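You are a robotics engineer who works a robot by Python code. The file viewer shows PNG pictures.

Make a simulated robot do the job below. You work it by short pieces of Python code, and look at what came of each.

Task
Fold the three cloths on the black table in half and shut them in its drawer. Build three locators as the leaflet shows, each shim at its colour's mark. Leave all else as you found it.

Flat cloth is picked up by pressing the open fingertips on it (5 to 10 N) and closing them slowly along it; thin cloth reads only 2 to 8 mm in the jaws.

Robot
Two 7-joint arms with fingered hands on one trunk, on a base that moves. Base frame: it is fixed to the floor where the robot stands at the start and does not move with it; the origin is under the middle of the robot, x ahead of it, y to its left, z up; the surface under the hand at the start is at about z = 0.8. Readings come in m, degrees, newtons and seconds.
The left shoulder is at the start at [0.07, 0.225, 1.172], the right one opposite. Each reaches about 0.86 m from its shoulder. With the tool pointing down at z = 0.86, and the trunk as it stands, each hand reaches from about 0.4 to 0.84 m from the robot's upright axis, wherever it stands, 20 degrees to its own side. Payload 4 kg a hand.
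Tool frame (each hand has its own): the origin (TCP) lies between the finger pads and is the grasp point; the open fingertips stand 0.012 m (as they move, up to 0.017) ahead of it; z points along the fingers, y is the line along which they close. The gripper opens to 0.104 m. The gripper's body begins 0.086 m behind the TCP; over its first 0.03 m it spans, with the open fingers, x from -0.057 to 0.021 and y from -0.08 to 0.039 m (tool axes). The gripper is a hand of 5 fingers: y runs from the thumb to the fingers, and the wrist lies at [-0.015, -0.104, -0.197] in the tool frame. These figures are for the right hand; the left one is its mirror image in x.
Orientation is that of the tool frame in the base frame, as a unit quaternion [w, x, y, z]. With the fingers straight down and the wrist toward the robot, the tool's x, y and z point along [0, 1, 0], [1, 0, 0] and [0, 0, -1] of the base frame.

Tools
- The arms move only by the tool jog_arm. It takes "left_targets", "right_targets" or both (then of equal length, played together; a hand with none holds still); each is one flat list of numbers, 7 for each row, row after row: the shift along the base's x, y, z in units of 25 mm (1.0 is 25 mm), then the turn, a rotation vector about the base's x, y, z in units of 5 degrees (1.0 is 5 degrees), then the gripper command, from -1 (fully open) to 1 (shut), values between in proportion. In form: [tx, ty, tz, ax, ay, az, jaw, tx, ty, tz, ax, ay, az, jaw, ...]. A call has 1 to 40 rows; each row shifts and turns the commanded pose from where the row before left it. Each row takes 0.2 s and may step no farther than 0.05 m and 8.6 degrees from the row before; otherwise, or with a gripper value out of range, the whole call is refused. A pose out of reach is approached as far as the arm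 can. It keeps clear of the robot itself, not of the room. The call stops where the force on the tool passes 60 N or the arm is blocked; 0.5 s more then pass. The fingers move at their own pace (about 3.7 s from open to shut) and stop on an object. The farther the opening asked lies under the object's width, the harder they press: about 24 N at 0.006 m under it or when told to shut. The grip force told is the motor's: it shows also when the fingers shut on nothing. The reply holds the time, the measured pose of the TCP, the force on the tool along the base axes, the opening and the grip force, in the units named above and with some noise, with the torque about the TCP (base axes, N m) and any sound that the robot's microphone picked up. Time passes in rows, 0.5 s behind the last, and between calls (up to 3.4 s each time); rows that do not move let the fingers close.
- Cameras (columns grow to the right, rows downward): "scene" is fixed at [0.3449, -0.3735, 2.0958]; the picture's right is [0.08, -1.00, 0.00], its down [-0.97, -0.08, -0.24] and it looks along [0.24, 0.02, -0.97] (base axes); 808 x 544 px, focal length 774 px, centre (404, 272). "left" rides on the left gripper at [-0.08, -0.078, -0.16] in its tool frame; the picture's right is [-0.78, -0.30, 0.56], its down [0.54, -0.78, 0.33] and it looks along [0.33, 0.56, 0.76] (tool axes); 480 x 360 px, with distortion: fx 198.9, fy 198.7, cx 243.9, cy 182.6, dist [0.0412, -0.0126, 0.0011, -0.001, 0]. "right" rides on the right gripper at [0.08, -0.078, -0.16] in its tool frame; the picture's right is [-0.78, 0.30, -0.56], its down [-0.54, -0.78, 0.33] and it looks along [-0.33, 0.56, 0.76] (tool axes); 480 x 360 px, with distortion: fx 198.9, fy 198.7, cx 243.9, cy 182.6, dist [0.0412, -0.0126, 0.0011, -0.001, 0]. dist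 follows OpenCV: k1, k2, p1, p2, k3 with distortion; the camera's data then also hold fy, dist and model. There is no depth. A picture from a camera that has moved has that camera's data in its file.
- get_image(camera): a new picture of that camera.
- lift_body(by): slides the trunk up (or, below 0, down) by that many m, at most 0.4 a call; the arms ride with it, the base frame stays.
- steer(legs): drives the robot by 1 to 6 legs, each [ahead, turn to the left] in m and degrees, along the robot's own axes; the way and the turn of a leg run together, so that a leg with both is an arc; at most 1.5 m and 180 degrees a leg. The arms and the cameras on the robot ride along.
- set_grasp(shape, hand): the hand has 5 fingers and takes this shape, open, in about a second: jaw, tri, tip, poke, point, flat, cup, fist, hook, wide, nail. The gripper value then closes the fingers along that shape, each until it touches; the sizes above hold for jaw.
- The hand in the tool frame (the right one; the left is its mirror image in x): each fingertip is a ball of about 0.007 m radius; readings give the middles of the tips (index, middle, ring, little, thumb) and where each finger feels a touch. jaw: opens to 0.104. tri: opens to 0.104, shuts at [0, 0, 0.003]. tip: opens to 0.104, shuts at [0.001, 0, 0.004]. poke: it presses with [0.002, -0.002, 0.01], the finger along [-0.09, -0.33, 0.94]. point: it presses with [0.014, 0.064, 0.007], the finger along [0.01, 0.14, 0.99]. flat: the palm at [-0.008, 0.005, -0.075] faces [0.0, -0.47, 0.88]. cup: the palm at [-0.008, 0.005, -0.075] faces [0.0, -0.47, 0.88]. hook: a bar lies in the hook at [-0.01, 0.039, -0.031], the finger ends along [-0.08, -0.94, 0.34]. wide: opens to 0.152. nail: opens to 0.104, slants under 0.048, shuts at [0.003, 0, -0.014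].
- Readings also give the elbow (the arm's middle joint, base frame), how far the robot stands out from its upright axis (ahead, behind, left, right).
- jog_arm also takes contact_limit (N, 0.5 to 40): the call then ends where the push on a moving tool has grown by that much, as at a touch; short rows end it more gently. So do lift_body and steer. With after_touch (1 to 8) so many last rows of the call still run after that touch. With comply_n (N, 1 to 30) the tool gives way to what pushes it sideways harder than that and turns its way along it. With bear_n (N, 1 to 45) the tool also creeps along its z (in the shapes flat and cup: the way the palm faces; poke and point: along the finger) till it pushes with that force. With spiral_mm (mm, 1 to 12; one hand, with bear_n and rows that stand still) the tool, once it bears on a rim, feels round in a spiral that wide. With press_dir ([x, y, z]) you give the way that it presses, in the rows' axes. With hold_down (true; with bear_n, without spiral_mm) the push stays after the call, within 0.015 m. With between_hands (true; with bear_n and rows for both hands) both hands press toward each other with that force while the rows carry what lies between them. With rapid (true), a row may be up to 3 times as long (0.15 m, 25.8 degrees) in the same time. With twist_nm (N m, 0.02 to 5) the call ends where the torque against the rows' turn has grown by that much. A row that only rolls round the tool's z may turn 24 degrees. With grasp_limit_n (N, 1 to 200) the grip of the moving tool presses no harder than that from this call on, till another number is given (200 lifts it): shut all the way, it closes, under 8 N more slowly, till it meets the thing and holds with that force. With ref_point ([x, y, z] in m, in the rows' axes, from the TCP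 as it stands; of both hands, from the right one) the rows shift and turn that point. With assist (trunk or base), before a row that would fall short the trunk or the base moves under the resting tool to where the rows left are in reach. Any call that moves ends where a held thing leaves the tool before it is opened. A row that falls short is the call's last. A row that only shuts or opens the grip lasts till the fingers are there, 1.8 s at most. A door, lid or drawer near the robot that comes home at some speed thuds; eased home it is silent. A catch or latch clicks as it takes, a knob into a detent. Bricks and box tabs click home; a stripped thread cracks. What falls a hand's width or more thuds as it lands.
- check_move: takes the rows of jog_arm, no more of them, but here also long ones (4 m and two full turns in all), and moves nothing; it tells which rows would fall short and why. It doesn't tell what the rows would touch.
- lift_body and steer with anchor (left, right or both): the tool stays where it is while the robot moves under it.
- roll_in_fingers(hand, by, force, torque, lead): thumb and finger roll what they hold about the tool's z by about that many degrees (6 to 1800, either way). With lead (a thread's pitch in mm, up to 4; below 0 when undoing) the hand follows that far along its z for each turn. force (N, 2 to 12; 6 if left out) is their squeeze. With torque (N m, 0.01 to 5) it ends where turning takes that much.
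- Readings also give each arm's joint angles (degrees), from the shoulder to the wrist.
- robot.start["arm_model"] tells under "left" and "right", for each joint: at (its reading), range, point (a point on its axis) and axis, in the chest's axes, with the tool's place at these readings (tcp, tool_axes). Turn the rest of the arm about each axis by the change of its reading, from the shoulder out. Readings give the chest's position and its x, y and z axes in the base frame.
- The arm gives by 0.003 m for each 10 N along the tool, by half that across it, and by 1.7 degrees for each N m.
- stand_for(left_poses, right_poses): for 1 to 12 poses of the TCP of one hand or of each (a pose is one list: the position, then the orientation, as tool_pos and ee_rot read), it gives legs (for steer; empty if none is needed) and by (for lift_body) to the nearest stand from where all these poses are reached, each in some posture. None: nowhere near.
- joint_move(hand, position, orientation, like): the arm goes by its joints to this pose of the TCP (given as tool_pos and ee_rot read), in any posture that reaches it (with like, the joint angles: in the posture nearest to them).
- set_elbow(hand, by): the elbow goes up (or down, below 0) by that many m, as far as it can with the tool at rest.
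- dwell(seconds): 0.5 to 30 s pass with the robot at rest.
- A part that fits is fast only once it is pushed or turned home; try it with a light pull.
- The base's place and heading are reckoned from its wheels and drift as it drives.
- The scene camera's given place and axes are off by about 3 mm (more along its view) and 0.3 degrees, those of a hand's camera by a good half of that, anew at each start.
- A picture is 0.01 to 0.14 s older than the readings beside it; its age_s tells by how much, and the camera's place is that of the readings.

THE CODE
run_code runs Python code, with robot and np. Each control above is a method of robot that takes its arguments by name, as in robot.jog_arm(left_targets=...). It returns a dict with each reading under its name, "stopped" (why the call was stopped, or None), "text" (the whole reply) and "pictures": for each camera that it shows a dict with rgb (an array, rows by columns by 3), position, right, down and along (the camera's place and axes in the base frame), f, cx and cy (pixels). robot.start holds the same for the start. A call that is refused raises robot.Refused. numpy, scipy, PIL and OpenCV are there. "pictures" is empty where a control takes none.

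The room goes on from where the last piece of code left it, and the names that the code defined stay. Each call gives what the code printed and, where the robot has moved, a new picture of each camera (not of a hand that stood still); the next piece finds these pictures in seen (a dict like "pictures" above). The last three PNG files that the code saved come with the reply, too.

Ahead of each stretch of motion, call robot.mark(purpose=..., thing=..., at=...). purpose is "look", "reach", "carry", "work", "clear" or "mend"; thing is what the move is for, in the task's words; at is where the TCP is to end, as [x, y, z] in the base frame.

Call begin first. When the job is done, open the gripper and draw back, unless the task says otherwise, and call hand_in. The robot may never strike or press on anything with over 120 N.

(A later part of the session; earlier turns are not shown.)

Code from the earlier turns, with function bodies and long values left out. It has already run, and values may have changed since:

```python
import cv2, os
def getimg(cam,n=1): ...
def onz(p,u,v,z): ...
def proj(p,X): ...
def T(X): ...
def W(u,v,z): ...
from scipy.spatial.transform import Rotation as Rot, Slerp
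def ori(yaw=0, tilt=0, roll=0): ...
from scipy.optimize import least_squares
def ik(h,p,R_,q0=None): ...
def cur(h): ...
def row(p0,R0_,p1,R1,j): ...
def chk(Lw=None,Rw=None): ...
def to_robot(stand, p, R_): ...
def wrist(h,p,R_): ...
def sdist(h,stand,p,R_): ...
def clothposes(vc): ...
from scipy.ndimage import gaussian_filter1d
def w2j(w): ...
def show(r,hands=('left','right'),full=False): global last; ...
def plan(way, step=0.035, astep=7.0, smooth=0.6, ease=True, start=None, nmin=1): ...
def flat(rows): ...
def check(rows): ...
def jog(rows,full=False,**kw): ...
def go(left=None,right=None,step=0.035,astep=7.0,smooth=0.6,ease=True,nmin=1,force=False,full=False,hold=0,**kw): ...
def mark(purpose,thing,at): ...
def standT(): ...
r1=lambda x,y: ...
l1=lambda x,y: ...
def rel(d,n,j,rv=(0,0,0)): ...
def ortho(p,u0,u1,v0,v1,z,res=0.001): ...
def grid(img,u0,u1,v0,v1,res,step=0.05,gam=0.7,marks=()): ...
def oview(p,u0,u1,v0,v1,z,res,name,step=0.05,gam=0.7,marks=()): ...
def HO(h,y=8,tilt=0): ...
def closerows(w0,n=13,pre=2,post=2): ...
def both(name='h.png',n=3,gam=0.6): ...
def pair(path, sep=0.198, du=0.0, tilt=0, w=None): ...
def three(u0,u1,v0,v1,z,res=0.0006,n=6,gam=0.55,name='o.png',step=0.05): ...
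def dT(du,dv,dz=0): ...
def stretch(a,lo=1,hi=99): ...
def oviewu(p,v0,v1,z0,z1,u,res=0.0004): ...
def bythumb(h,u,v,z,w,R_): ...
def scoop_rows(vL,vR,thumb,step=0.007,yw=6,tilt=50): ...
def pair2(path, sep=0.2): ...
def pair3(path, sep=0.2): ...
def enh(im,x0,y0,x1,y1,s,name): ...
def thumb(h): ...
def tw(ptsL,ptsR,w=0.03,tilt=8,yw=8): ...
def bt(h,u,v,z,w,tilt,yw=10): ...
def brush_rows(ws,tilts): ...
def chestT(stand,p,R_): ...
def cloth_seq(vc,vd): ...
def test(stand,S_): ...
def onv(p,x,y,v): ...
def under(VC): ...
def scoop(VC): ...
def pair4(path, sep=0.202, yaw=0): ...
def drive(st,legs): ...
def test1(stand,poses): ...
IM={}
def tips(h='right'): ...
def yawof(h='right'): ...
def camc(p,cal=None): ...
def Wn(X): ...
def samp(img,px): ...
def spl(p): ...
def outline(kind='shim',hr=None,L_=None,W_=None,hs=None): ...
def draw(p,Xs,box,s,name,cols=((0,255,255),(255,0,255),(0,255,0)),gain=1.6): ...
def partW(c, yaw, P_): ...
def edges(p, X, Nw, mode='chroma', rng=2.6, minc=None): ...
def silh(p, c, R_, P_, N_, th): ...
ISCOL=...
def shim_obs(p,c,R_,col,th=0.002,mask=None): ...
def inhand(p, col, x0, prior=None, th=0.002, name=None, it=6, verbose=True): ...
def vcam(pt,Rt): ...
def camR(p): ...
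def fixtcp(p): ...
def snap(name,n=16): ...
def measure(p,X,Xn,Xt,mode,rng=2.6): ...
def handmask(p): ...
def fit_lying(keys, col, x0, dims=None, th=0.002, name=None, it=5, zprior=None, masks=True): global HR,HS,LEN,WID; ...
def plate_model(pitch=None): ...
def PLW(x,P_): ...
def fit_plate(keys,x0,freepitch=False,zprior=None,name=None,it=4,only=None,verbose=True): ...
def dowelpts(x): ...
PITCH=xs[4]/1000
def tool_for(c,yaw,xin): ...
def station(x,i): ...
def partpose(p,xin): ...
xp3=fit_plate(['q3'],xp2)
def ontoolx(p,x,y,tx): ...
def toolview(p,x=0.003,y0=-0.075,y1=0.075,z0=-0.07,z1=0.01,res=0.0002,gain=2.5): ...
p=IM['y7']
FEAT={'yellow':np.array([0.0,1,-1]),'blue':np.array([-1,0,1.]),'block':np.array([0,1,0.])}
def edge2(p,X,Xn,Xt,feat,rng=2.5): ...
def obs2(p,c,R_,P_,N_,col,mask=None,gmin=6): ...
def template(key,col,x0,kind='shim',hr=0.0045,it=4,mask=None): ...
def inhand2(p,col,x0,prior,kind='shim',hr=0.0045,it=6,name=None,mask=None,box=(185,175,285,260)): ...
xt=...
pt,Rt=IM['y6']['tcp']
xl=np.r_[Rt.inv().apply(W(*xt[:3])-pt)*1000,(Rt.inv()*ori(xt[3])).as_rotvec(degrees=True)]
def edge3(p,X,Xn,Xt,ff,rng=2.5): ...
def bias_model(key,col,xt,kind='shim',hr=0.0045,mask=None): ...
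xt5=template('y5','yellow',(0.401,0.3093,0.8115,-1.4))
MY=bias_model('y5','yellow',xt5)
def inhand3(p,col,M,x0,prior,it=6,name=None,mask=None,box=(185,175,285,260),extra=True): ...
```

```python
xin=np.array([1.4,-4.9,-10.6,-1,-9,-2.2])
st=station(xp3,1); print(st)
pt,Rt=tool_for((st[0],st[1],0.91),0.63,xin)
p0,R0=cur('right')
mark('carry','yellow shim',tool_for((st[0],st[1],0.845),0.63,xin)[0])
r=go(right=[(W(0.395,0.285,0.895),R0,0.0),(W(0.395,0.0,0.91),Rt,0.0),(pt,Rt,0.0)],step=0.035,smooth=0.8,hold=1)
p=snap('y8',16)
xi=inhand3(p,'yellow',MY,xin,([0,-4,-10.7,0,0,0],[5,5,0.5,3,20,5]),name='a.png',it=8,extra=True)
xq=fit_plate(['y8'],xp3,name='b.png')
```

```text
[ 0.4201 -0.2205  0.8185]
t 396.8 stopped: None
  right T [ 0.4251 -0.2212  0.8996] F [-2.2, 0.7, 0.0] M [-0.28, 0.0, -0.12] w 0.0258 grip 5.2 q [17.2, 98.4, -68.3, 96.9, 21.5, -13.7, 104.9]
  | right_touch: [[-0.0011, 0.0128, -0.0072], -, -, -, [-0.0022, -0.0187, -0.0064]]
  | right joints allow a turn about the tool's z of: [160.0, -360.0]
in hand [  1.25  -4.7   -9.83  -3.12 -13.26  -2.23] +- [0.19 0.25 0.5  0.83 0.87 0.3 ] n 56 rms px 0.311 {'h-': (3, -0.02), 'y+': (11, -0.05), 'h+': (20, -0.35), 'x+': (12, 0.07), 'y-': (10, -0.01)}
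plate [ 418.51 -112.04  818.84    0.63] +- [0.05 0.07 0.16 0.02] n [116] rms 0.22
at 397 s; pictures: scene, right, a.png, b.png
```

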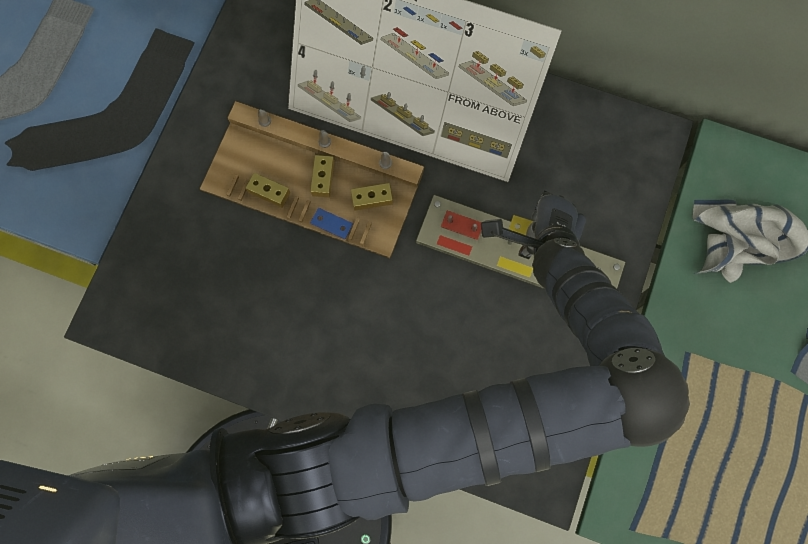

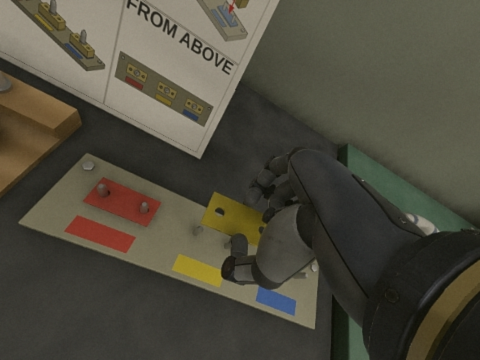

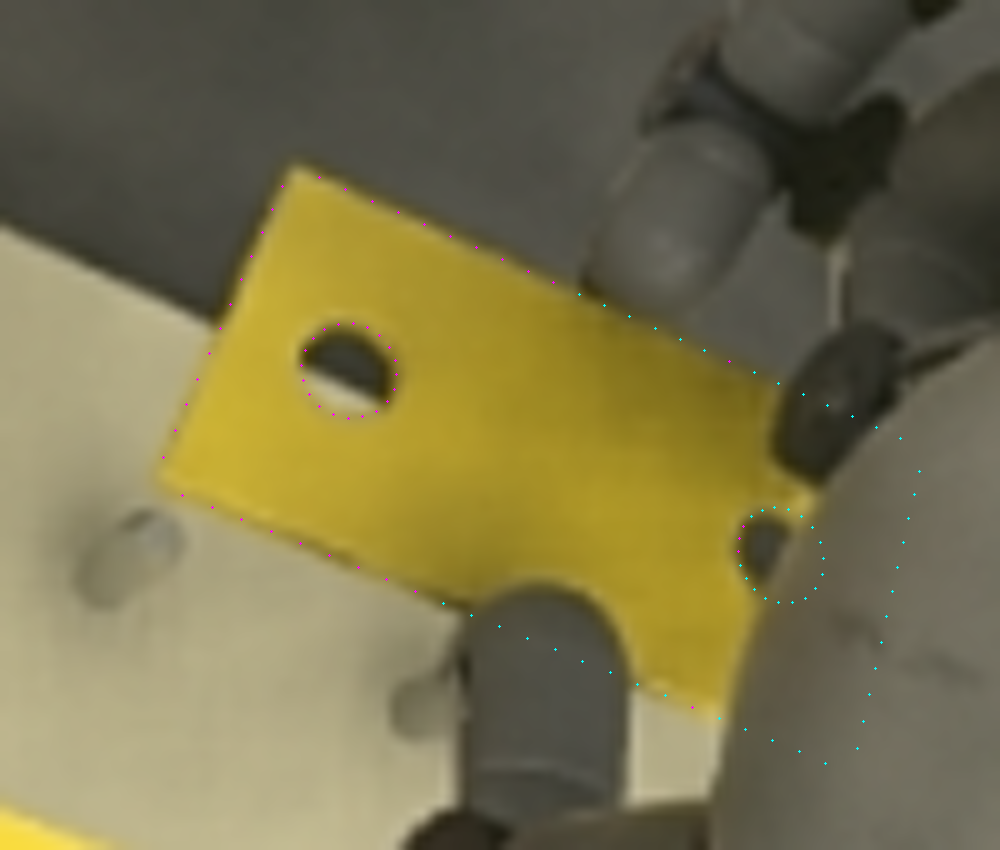

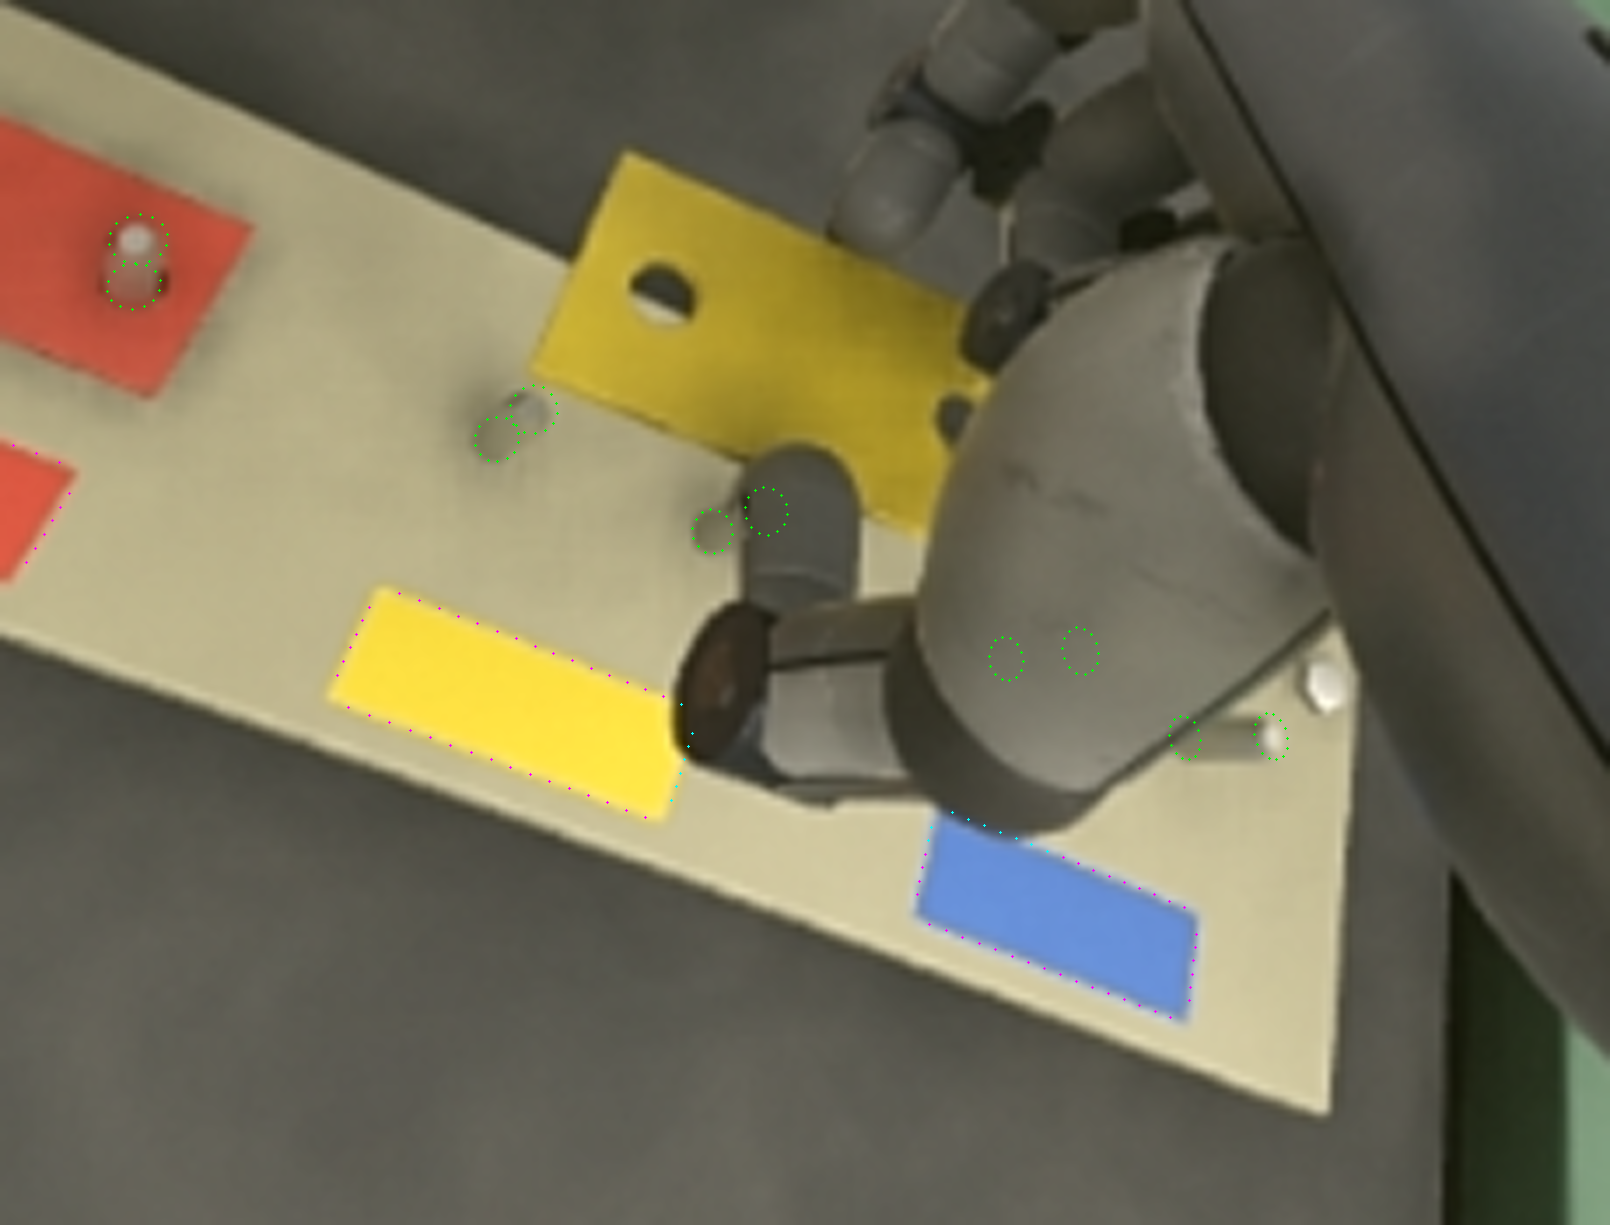

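```python
p=IM['y8']
for th in (0.0015,0.002,0.003):
    xi=inhand(p,'yellow',[1.3,-4.9,-10.5,-1,-12,-2],prior=([0,-4,-10.7,0,0,0],[5,5,0.4,2,20,5]),th=th,name='a.png' if th==0.002 else None,it=8)
enh(p,180,205,240,255,16,'b.png')
for i,(x,y) in enumerate(((185+152/10,175+535/10),)):
    for z in (0.840,0.842,0.844): print(z,T(onz(camc(p),x,y,z)).round(4))
print(T(PLW(xq,np.array([[0,-PITCH+0.0218,0]]))[0]))
```

```text
in hand [  1.07  -5.02 -10.74  -8.7  -23.31   0.83] +- [0.35 0.26 0.4  2.17 3.71 0.65] n 49 rms px 0.76
in hand [  1.95  -4.78 -10.77   0.22 -29.6    3.27] +- [0.26 0.19 0.36 0.73 1.5  0.48] n 51 rms px 0.5
in hand [  4.65  -4.41 -10.06  -6.82 -43.44   5.73] +- [0.44 0.31 0.74 0.98 0.89 0.56] n 56 rms px 0.48
0.84 [ 0.4202 -0.1988  0.84  ]
0.842 [ 0.4196 -0.1985  0.842 ]
0.844 [ 0.4191 -0.1983  0.844 ]
[ 0.4195 -0.1994  0.8188]
at 397 s; pictures: a.png, b.png
```

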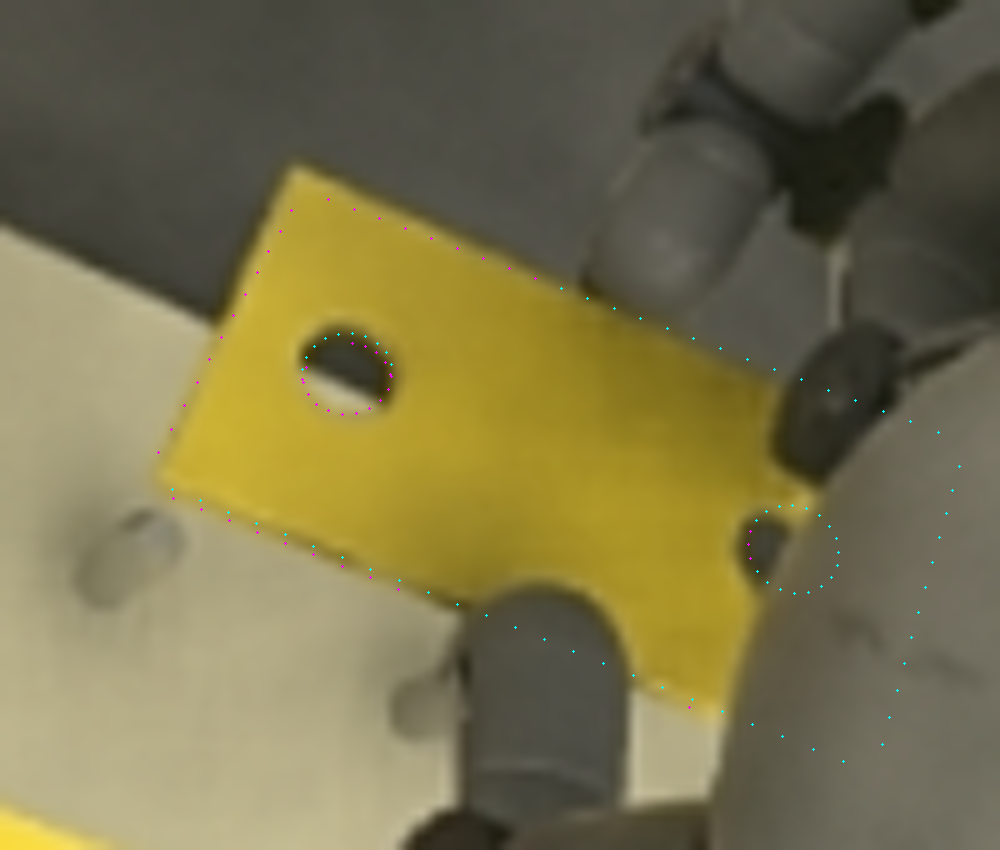

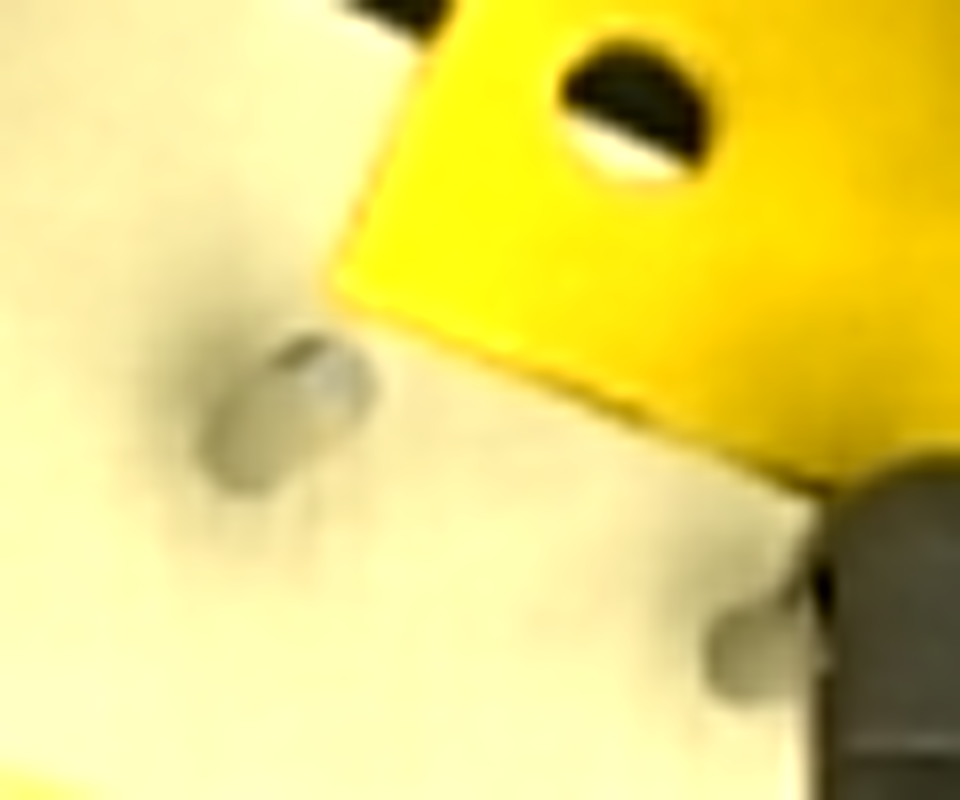

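```python
print(T(onz(camc(p),200.9,228.25,0.844)).round(4))
xin=np.array([1.6,-5.0,-10.5,-1.8,-12,-2.2])
st=station(xq,1)+[0,0.0002,0]; print(st)
pt,Rt=tool_for((st[0],st[1],0.8515),0.63,xin)
r=go(right=[(pt,Rt,0.0)],step=0.02,hold=1)
p=snap('y9',16)
xi=inhand3(p,'yellow',MY,xin,([0,-4,-10.5,0,0,0],[5,5,0.4,2,20,5]),name='a.png',it=8,extra=False)
print(partpose(p,xi))
xq2=fit_plate(['y9'],xq,name='b.png')
draw(p,[dowelpts(xq)],(190,185,280,255),12,'c.png');
```

```text
[ 0.4197 -0.1989  0.844 ]
[ 0.4197 -0.221   0.8188]
t 398.2 stopped: None
  right T [ 0.4237 -0.2203  0.8406] F [0.0, 1.5, 0.5] M [-0.32, 0.2, 0.13] w 0.0258 grip 5.1 q [22.2, 89.9, -77.3, 87.3, -0.7, -8.5, 126.4]
  | right_touch: [[-0.0011, 0.0133, -0.0081], -, -, -, [-0.0023, -0.0195, -0.0071]]
  | right joints allow a turn about the tool's z of: [160.0, 0.0]
in hand [  1.13  -4.7   -9.54  -3.87 -13.47  -2.16] +- [0.21 0.26 0.55 0.88 0.89 0.29] n 57 rms px 0.258 {'h-': (4, 0.07), 'y+': (11, -0.04), 'h+': (20, -0.28), 'x+': (12, 0.06), 'y-': (10, -0.01)}
(array([ 420.1 , -220.53,  850.66]), 0.6, array([ 1.9, -1.6]))
plate [ 418.68 -112.13  818.39    0.63] +- [0.05 0.06 0.12 0.02] n [108] rms 0.25
at 398 s; pictures: scene, right, a.png, b.png, c.png
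```

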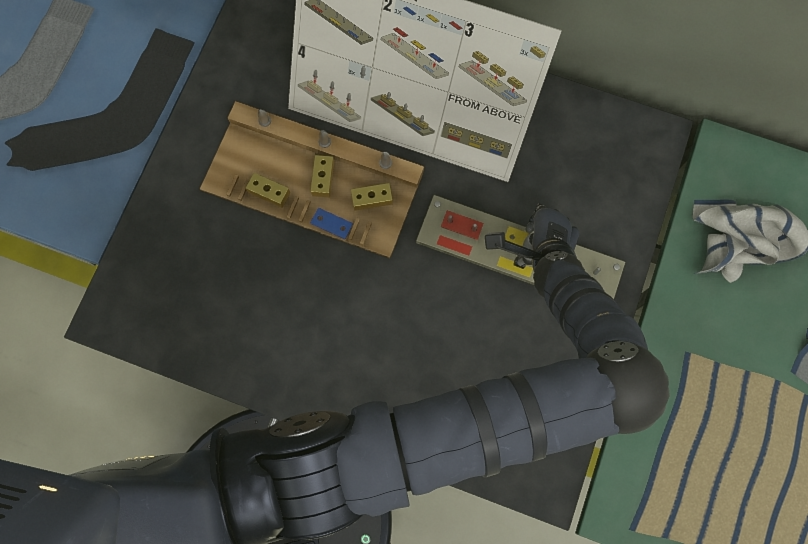

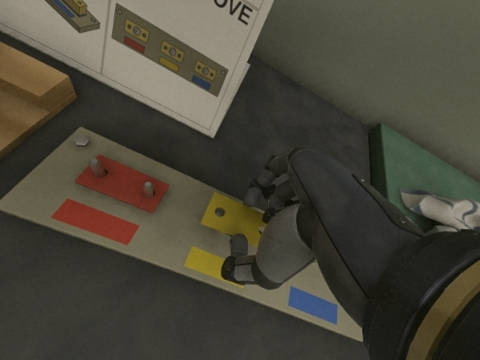

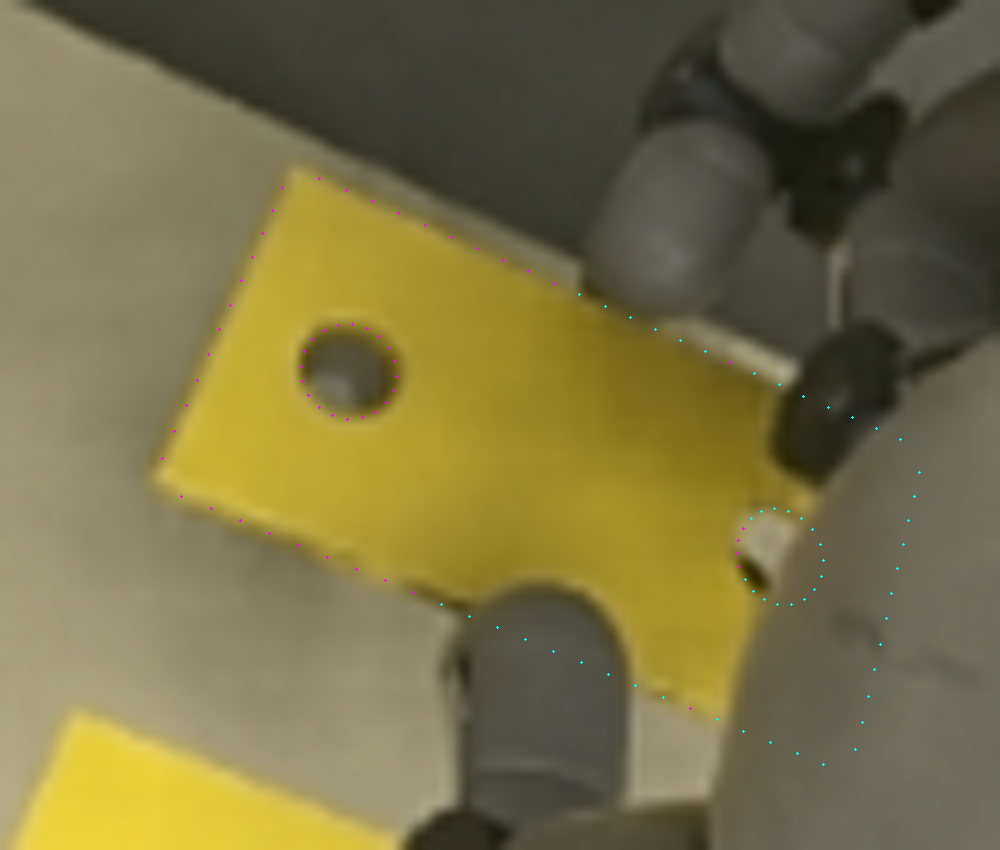

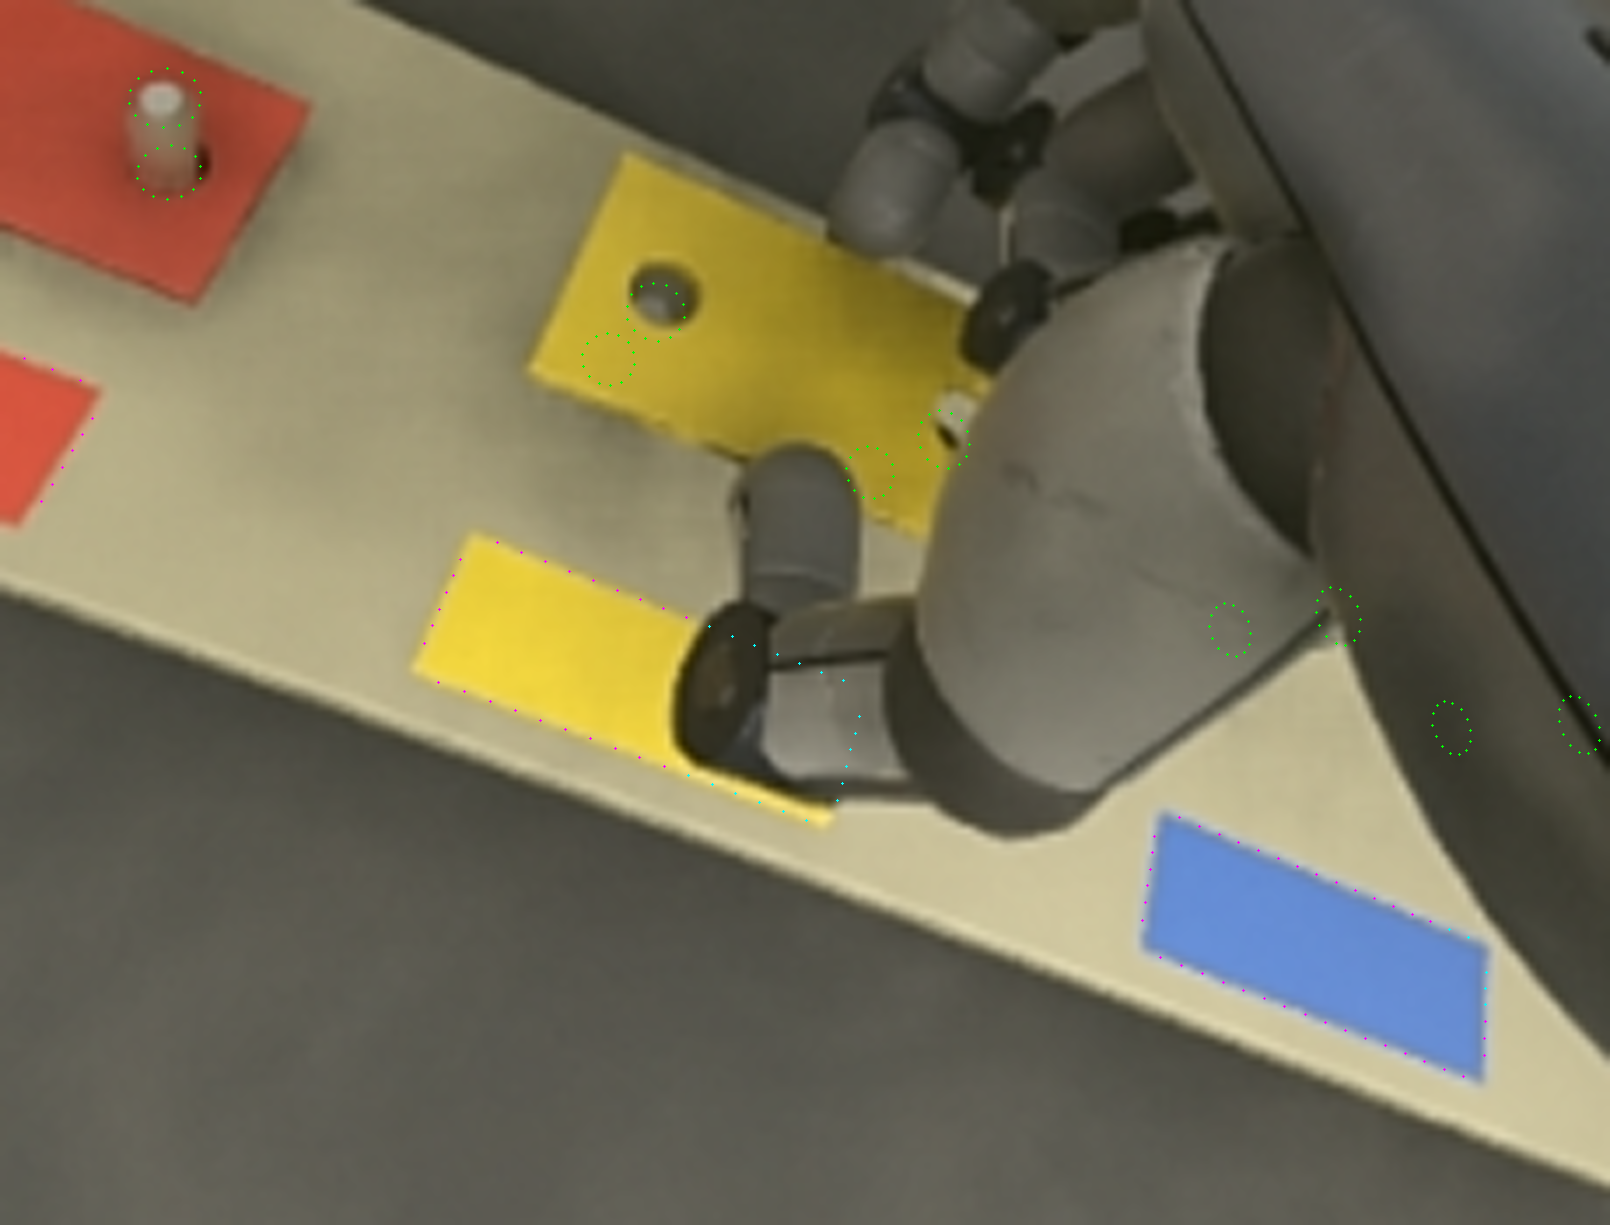

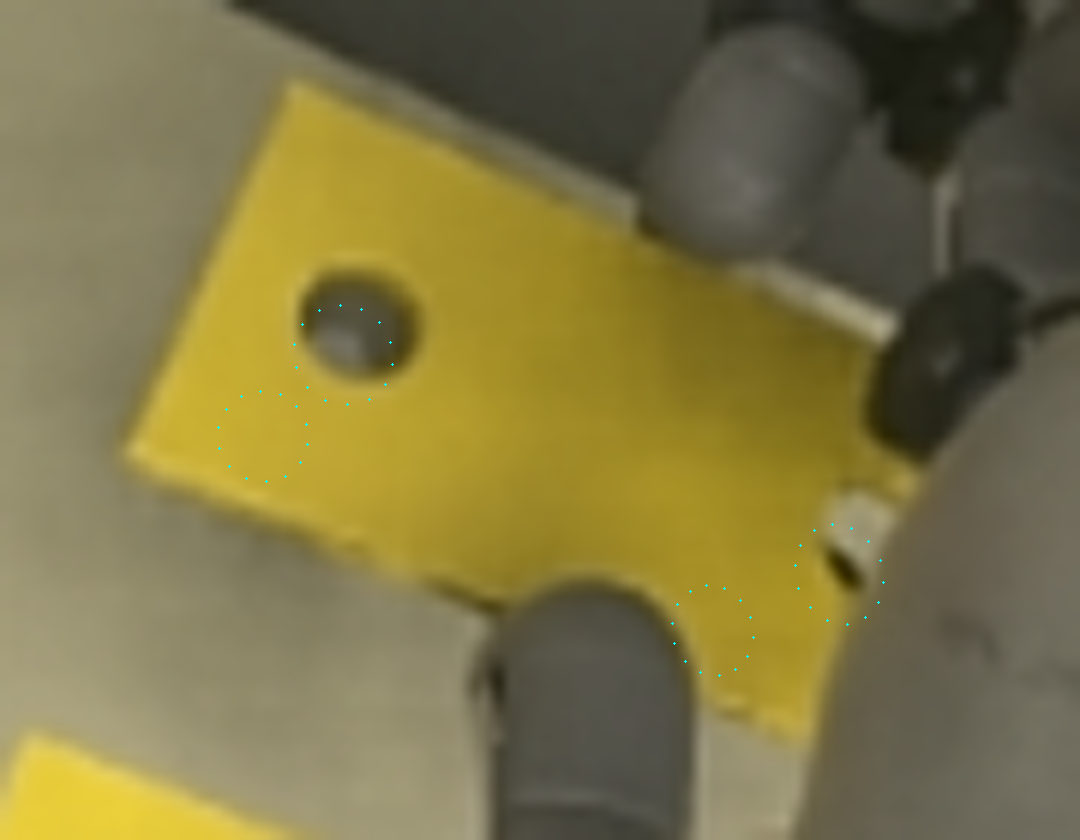

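```python
pt,Rt=p['tcp']
p0,R0=cur('right')
tgt=p0+dT(-0.0001,-0.0006,-0.021)
mark('carry','yellow shim',tgt)
r=go(right=[(p0+dT(-0.0001,-0.0006,-0.003),R0,0.0),(tgt,R0,0.0)],step=0.003,smooth=0,contact_limit=6)
p=snap('y10',8)
xi=inhand3(p,'yellow',MY,xin,([0,-4,-10.5,0,0,0],[5,5,0.4,2,20,5]),name='a.png',it=8,extra=False)
print(partpose(p,xi))
```

```text
t 400.4 stopped: None
  right T [ 0.4237 -0.2208  0.8196] F [-1.5, 2.3, 1.1] M [-0.46, 0.22, -0.07] w 0.0255 grip 5.1 q [19.7, 86.7, -75.9, 83.8, -9.9, -8.3, 135.0]
  | right_touch: [[-0.0014, 0.0116, -0.0077], -, -, -, [-0.0024, -0.0205, -0.0073]]
  | right joints allow a turn about the tool's z of: [0.0, 0.0]
in hand [  1.4   -5.46 -10.6   -2.98 -16.81  -2.12] +- [0.13 0.19 0.41 0.71 1.17 0.34] n 47 rms px 0.294 {'h+': (14, 0.38), 'y+': (11, -0.01), 'y-': (10, 0.03), 'x+': (12, 0.03)}
(array([ 419.33, -221.05,  830.64]), 0.7, array([ 1., -5.]))
at 400 s; pictures: scene, right, a.png
```

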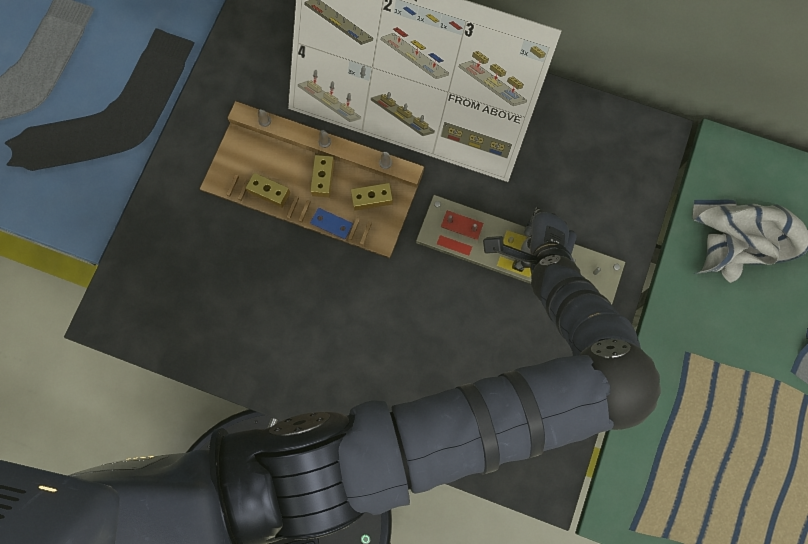

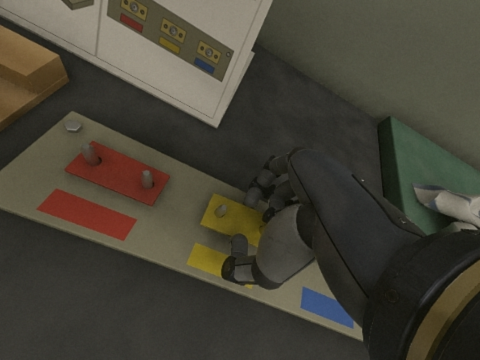

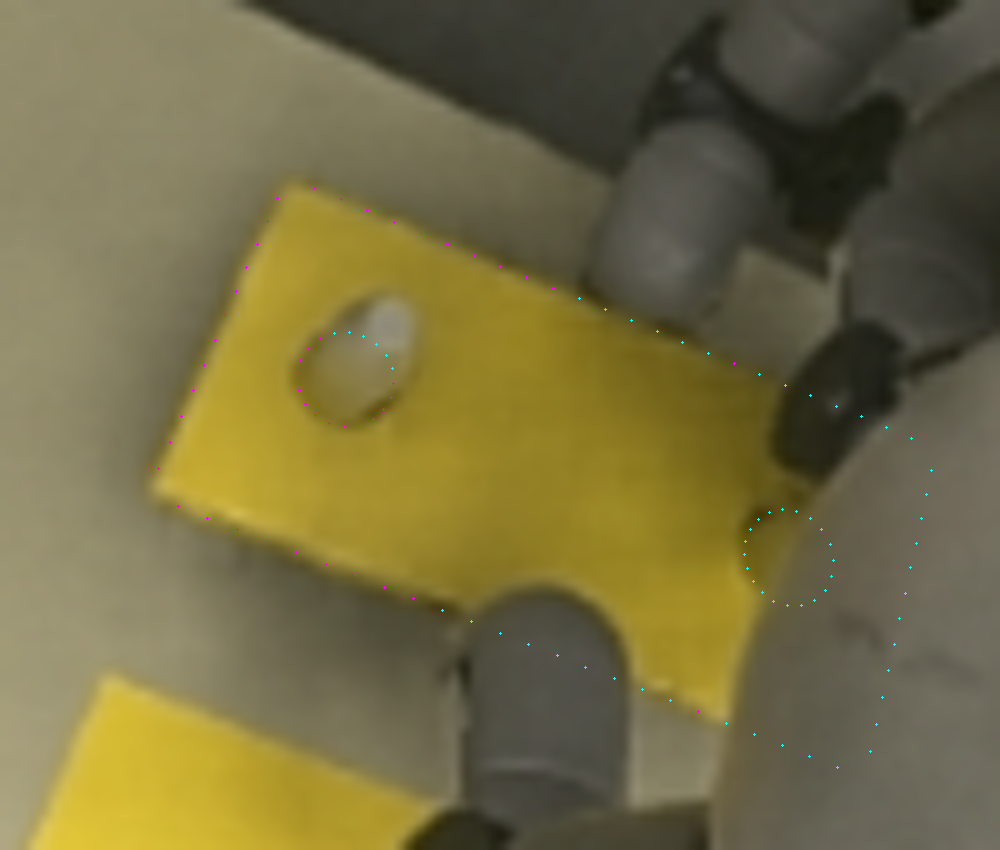

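```python
p0,R0=cur('right')
rows={'right':rel([0,0,-0.005],2,1.0)}
print(check(rows))
r=jog({'right':rel([0,0,-0.005],2,1.0)},contact_limit=6)
mark('clear','yellow shim',p0+[0,0,0.06])
r=jog({'right':[[0]*6+[w2j(0.042)]]*2})
p=snap('y11',4); enh(p,170,165,300,275,8,'a.png')
```

```text
every row is in reach
t 401.3 stopped: None
  right T [ 0.4238 -0.2209  0.8149] F [0.3, 2.0, 0.7] M [-0.44, 0.14, -0.13] w 0.0255 grip 4.6 q [18.8, 86.0, -75.3, 83.1, -11.7, -8.3, 136.6]
  | right_touch: [[-0.0007, 0.0118, -0.0082], -, -, -, [-0.0018, -0.0203, -0.0063]]
  | right joints allow a turn about the tool's z of: [0.0, 0.0]
t 403.0 stopped: None
  right T [ 0.4235 -0.2212  0.8148] F [-0.1, 0.7, 1.3] M [-0.25, -0.04, -0.09] w 0.0414 grip 0.1 q [18.9, 86.0, -75.4, 83.1, -11.5, -8.3, 136.3]
  | left_mean force: [-1.26, -0.46, 0.57]
  | right_mean force: [0.3, 1.92, 1.15]
  | right_touch: [-, [-0.014, -0.0018, -0.0274], -, -, -]
  | right joints allow a turn about the tool's z of: [0.0, 0.0]
at 403 s; pictures: scene, right, a.png
```

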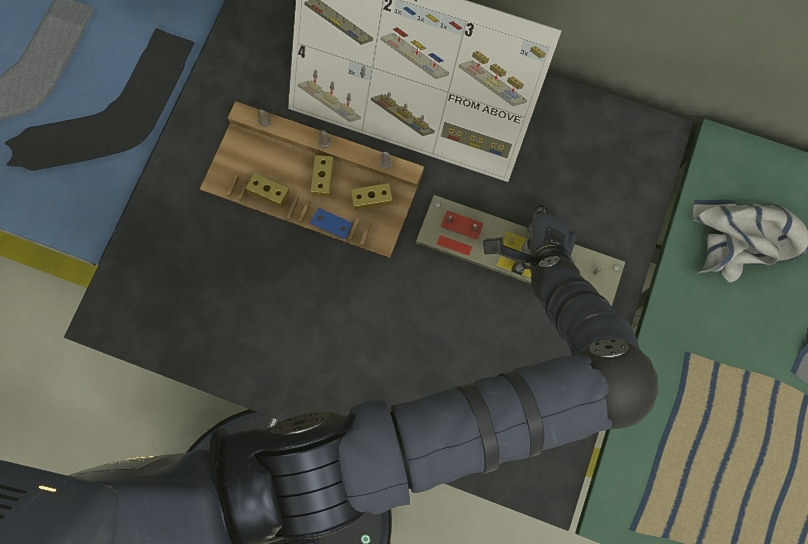

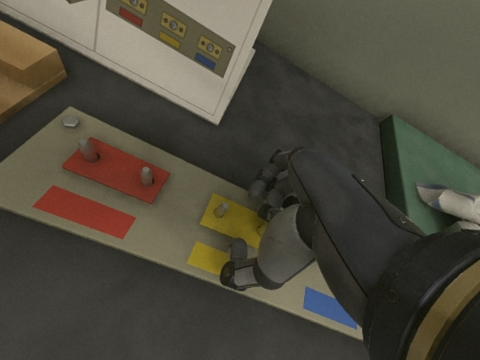

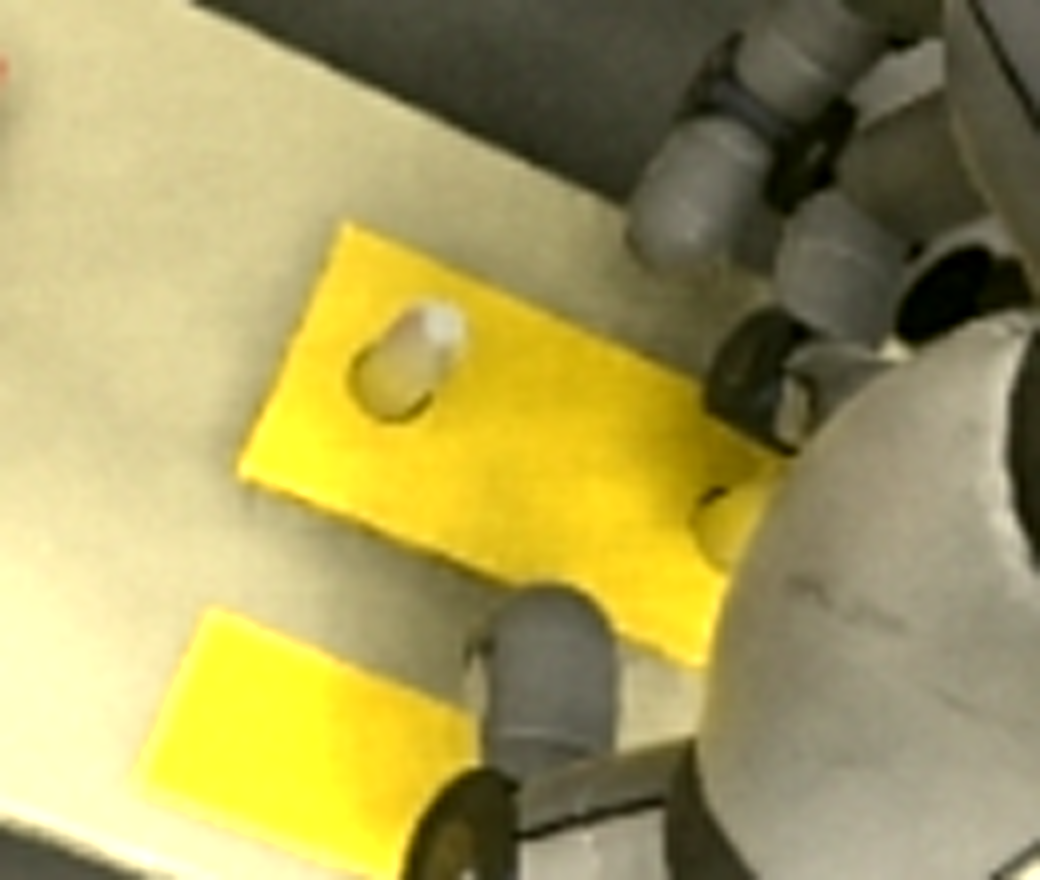

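```python
p0,R0=cur('right')
mark('reach','blue shim',W(0.348,0.104,0.8011))
r=go(right=[(p0+[0,0,0.045],R0,0.042),(W(0.39,-0.14,0.885),ori(-2),0.042),(W(0.348,0.085,0.865),ori(-4),0.042),(W(0.348,0.104,0.832),ori(-4),0.042)],step=0.035,smooth=0.5,hold=1)
p=snap('b1',12)
a=oview(camc(p),0.30,0.44,0.02,0.19,0.812,0.00017,'a.png',0.01)
s=getimg('scene',4)
oview(s,0.34,0.48,-0.40,-0.05,0.819,0.0003,'b.png',0.02);
```

```text
t 406.3 stopped: None
  right T [0.3481 0.105  0.8316] F [-1.2, -0.2, 0.8] M [-0.05, -0.13, 0.26] w 0.0414 grip 0.1 q [36.6, 49.8, -72.6, 103.6, 13.6, -78.6, 101.2]
  | right joints allow a turn about the tool's z of: [100.0, -70.0]
at 406 s; pictures: scene, right, a.png, b.png
```

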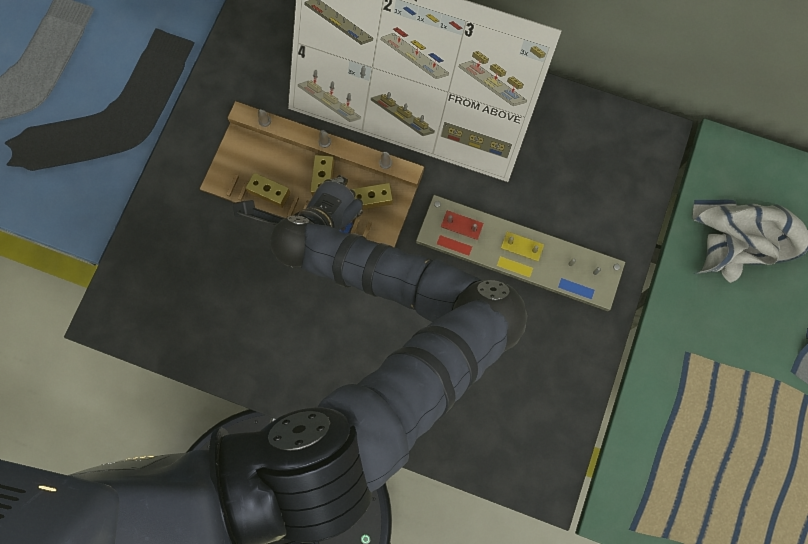

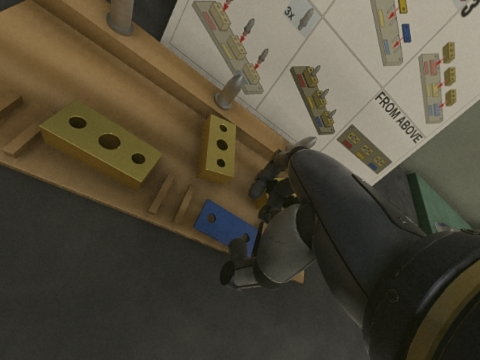

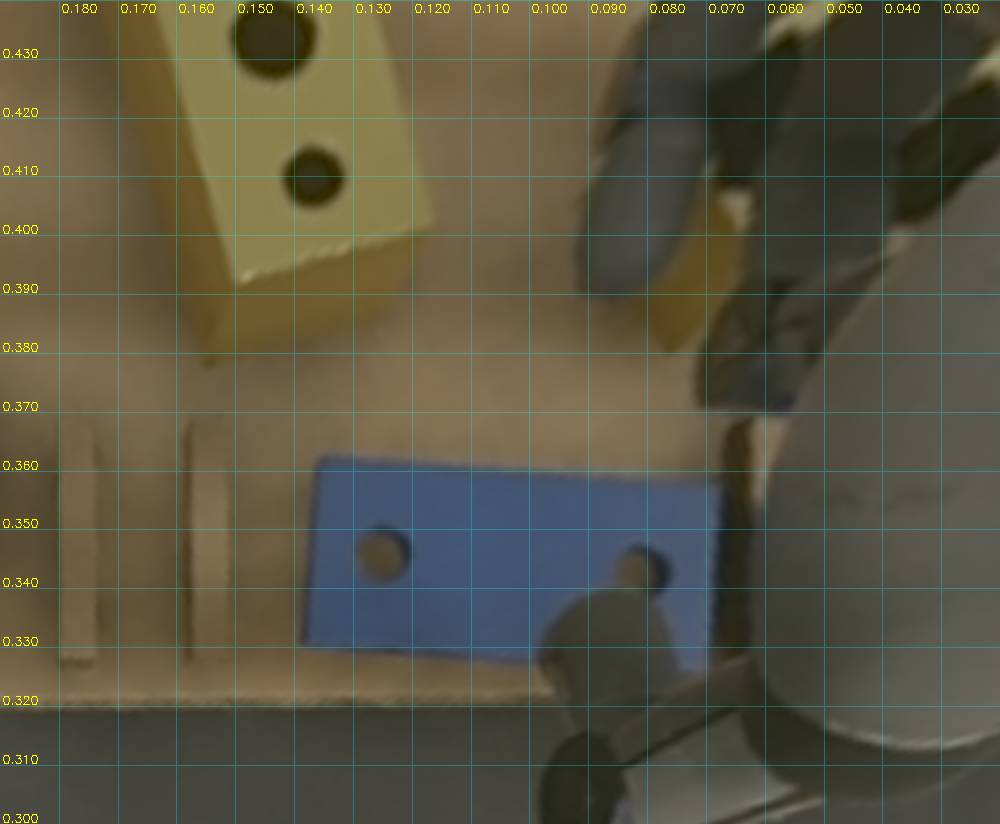

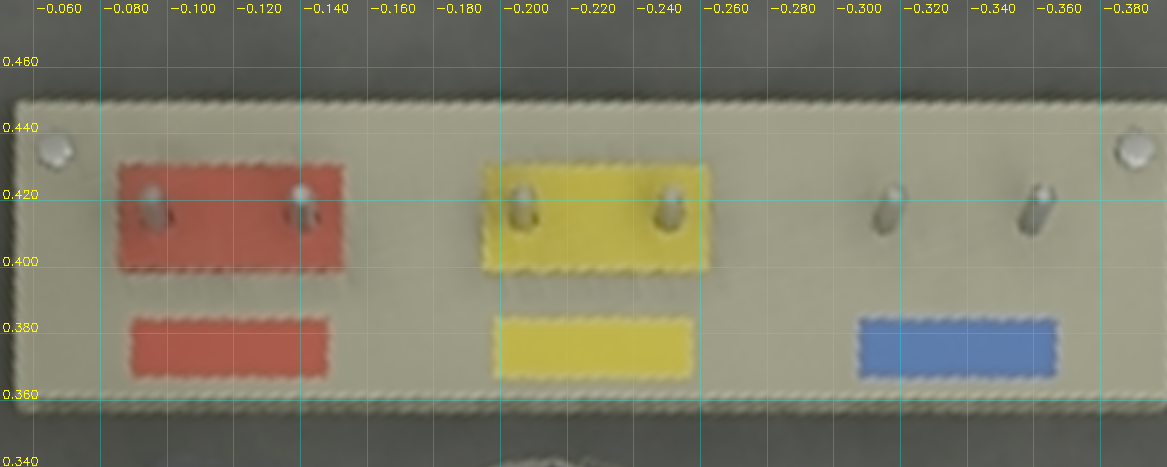

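```python
def maskb(p):
    img=np.zeros((360,480),np.uint8)
    for poly in ([(226,238),(232,235),(247,236),(252,250),(258,244),(260,226),(266,220),(256,219),(256,210),(246,200),(246,190),(250,170),(262,155),(300,140),(480,225),(480,360),(360,360),(312,265),(272,292),(218,290),(218,262),(226,255)],):
        cv2.fillPoly(img,[np.array(poly,np.int32)],1)
    return lambda px:img[np.clip(px[:,1].astype(int),0,359),np.clip(px[:,0].astype(int),0,479)]>0
xtb=template('b1','blue',(0.3444,0.1028,0.812,-4.1),mask=maskb(p))
MB=bias_model('b1','blue',xtb,mask=maskb(p))
draw(p,[W(*xtb[:3])+ori(xtb[3]).apply(MB[0])],(180,190,280,270),10,'a.png');
```

```text
template [342.66 104.64 815.18  -4.45] 86 rms 0.26982490226978917 {np.str_('h-'): (9, -0.25), np.str_('y+'): (24, 0.02), np.str_('h+'): (20, -0.41), np.str_('x+'): (12, -0.03), np.str_('x-'): (8, -0.26), np.str_('y-'): (13, 0.11)}
h- [ 0.19  0.38 -0.16]
y+ -0.01
h+ [ 0.42  0.16 -0.05]
x+ 0.04
x- 0.34
y- -0.13
at 406 s; pictures: a.png
```

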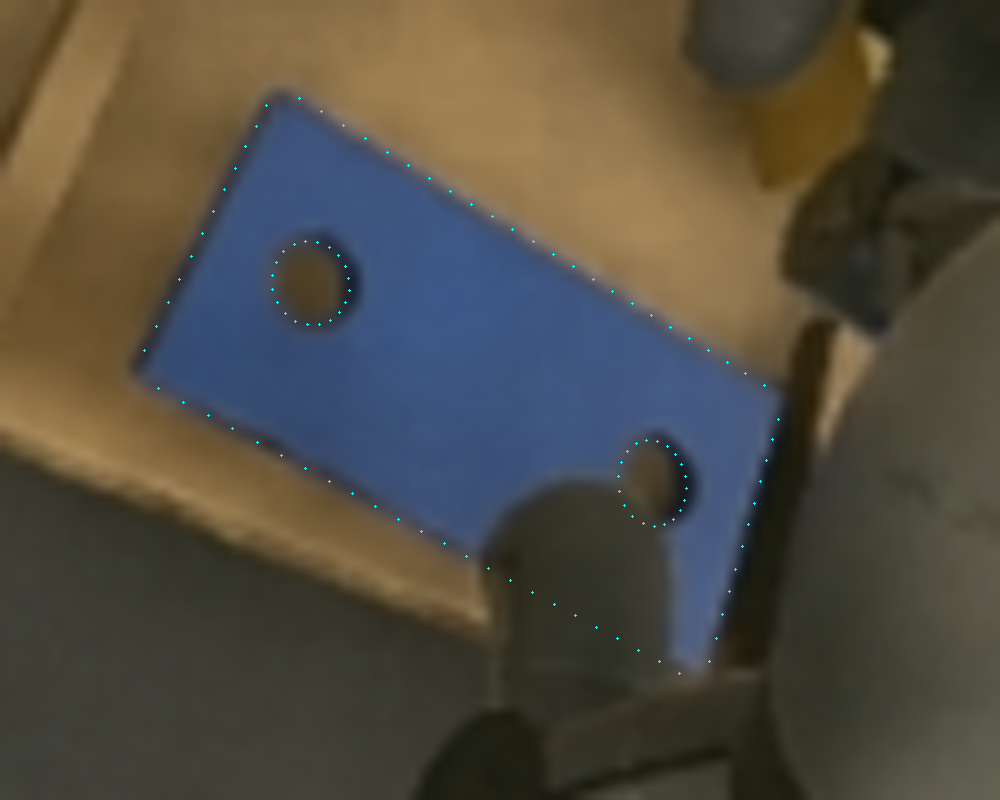

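```python
FEAT['blue']=np.array([0,0,1.])
xtb=template('b1','blue',(0.3444,0.1028,0.812,-4.1),mask=maskb(p))
MB=bias_model('b1','blue',xtb,mask=maskb(p))
Rg=ori(-4.3)*Rot.from_rotvec([-0.6,0,0],degrees=True)
c=W(0.3435,0.1038,0)
pg=c-ori(-4.3).apply([-0.002,-0.0035,0]); print(T(pg))
r=go(right=[(pg+[0,0,0.806],Rg,None)],step=0.012,contact_limit=8)
p=snap('b2',8)
a=oview(camc(p),0.30,0.44,0.02,0.19,0.813,0.00017,'a.png',0.01)
print(tips())
```

```text
template [343.88 103.24 812.94  -4.52] 87 rms 0.6962417869872439 {np.str_('h-'): (9, 0.25), np.str_('y+'): (24, 0.78), np.str_('h+'): (20, 0.17), np.str_('x+'): (12, -0.0), np.str_('x-'): (9, -0.2), np.str_('y-'): (13, 0.27)}
h- [-0.25 -0.17  0.08]
y+ -1.54
h+ [-0.17  0.23  0.01]
x+ 0.01
x- 0.22
y- -0.29
[0.3471 0.1055 0.    ]
t 407.9 stopped: None
  right T [0.3468 0.1051 0.8063] F [-0.4, 0.4, 1.0] M [-0.22, 0.25, 0.07] w 0.0414 grip 0.2 q [34.6, 47.9, -73.2, 99.9, 10.5, -75.9, 102.8]
  | right joints allow a turn about the tool's z of: [110.0, -90.0]
(array([0.374 , 0.1039, 0.8193]), array([0.3177, 0.1082, 0.8212]))
at 408 s; pictures: scene, right, a.png
```

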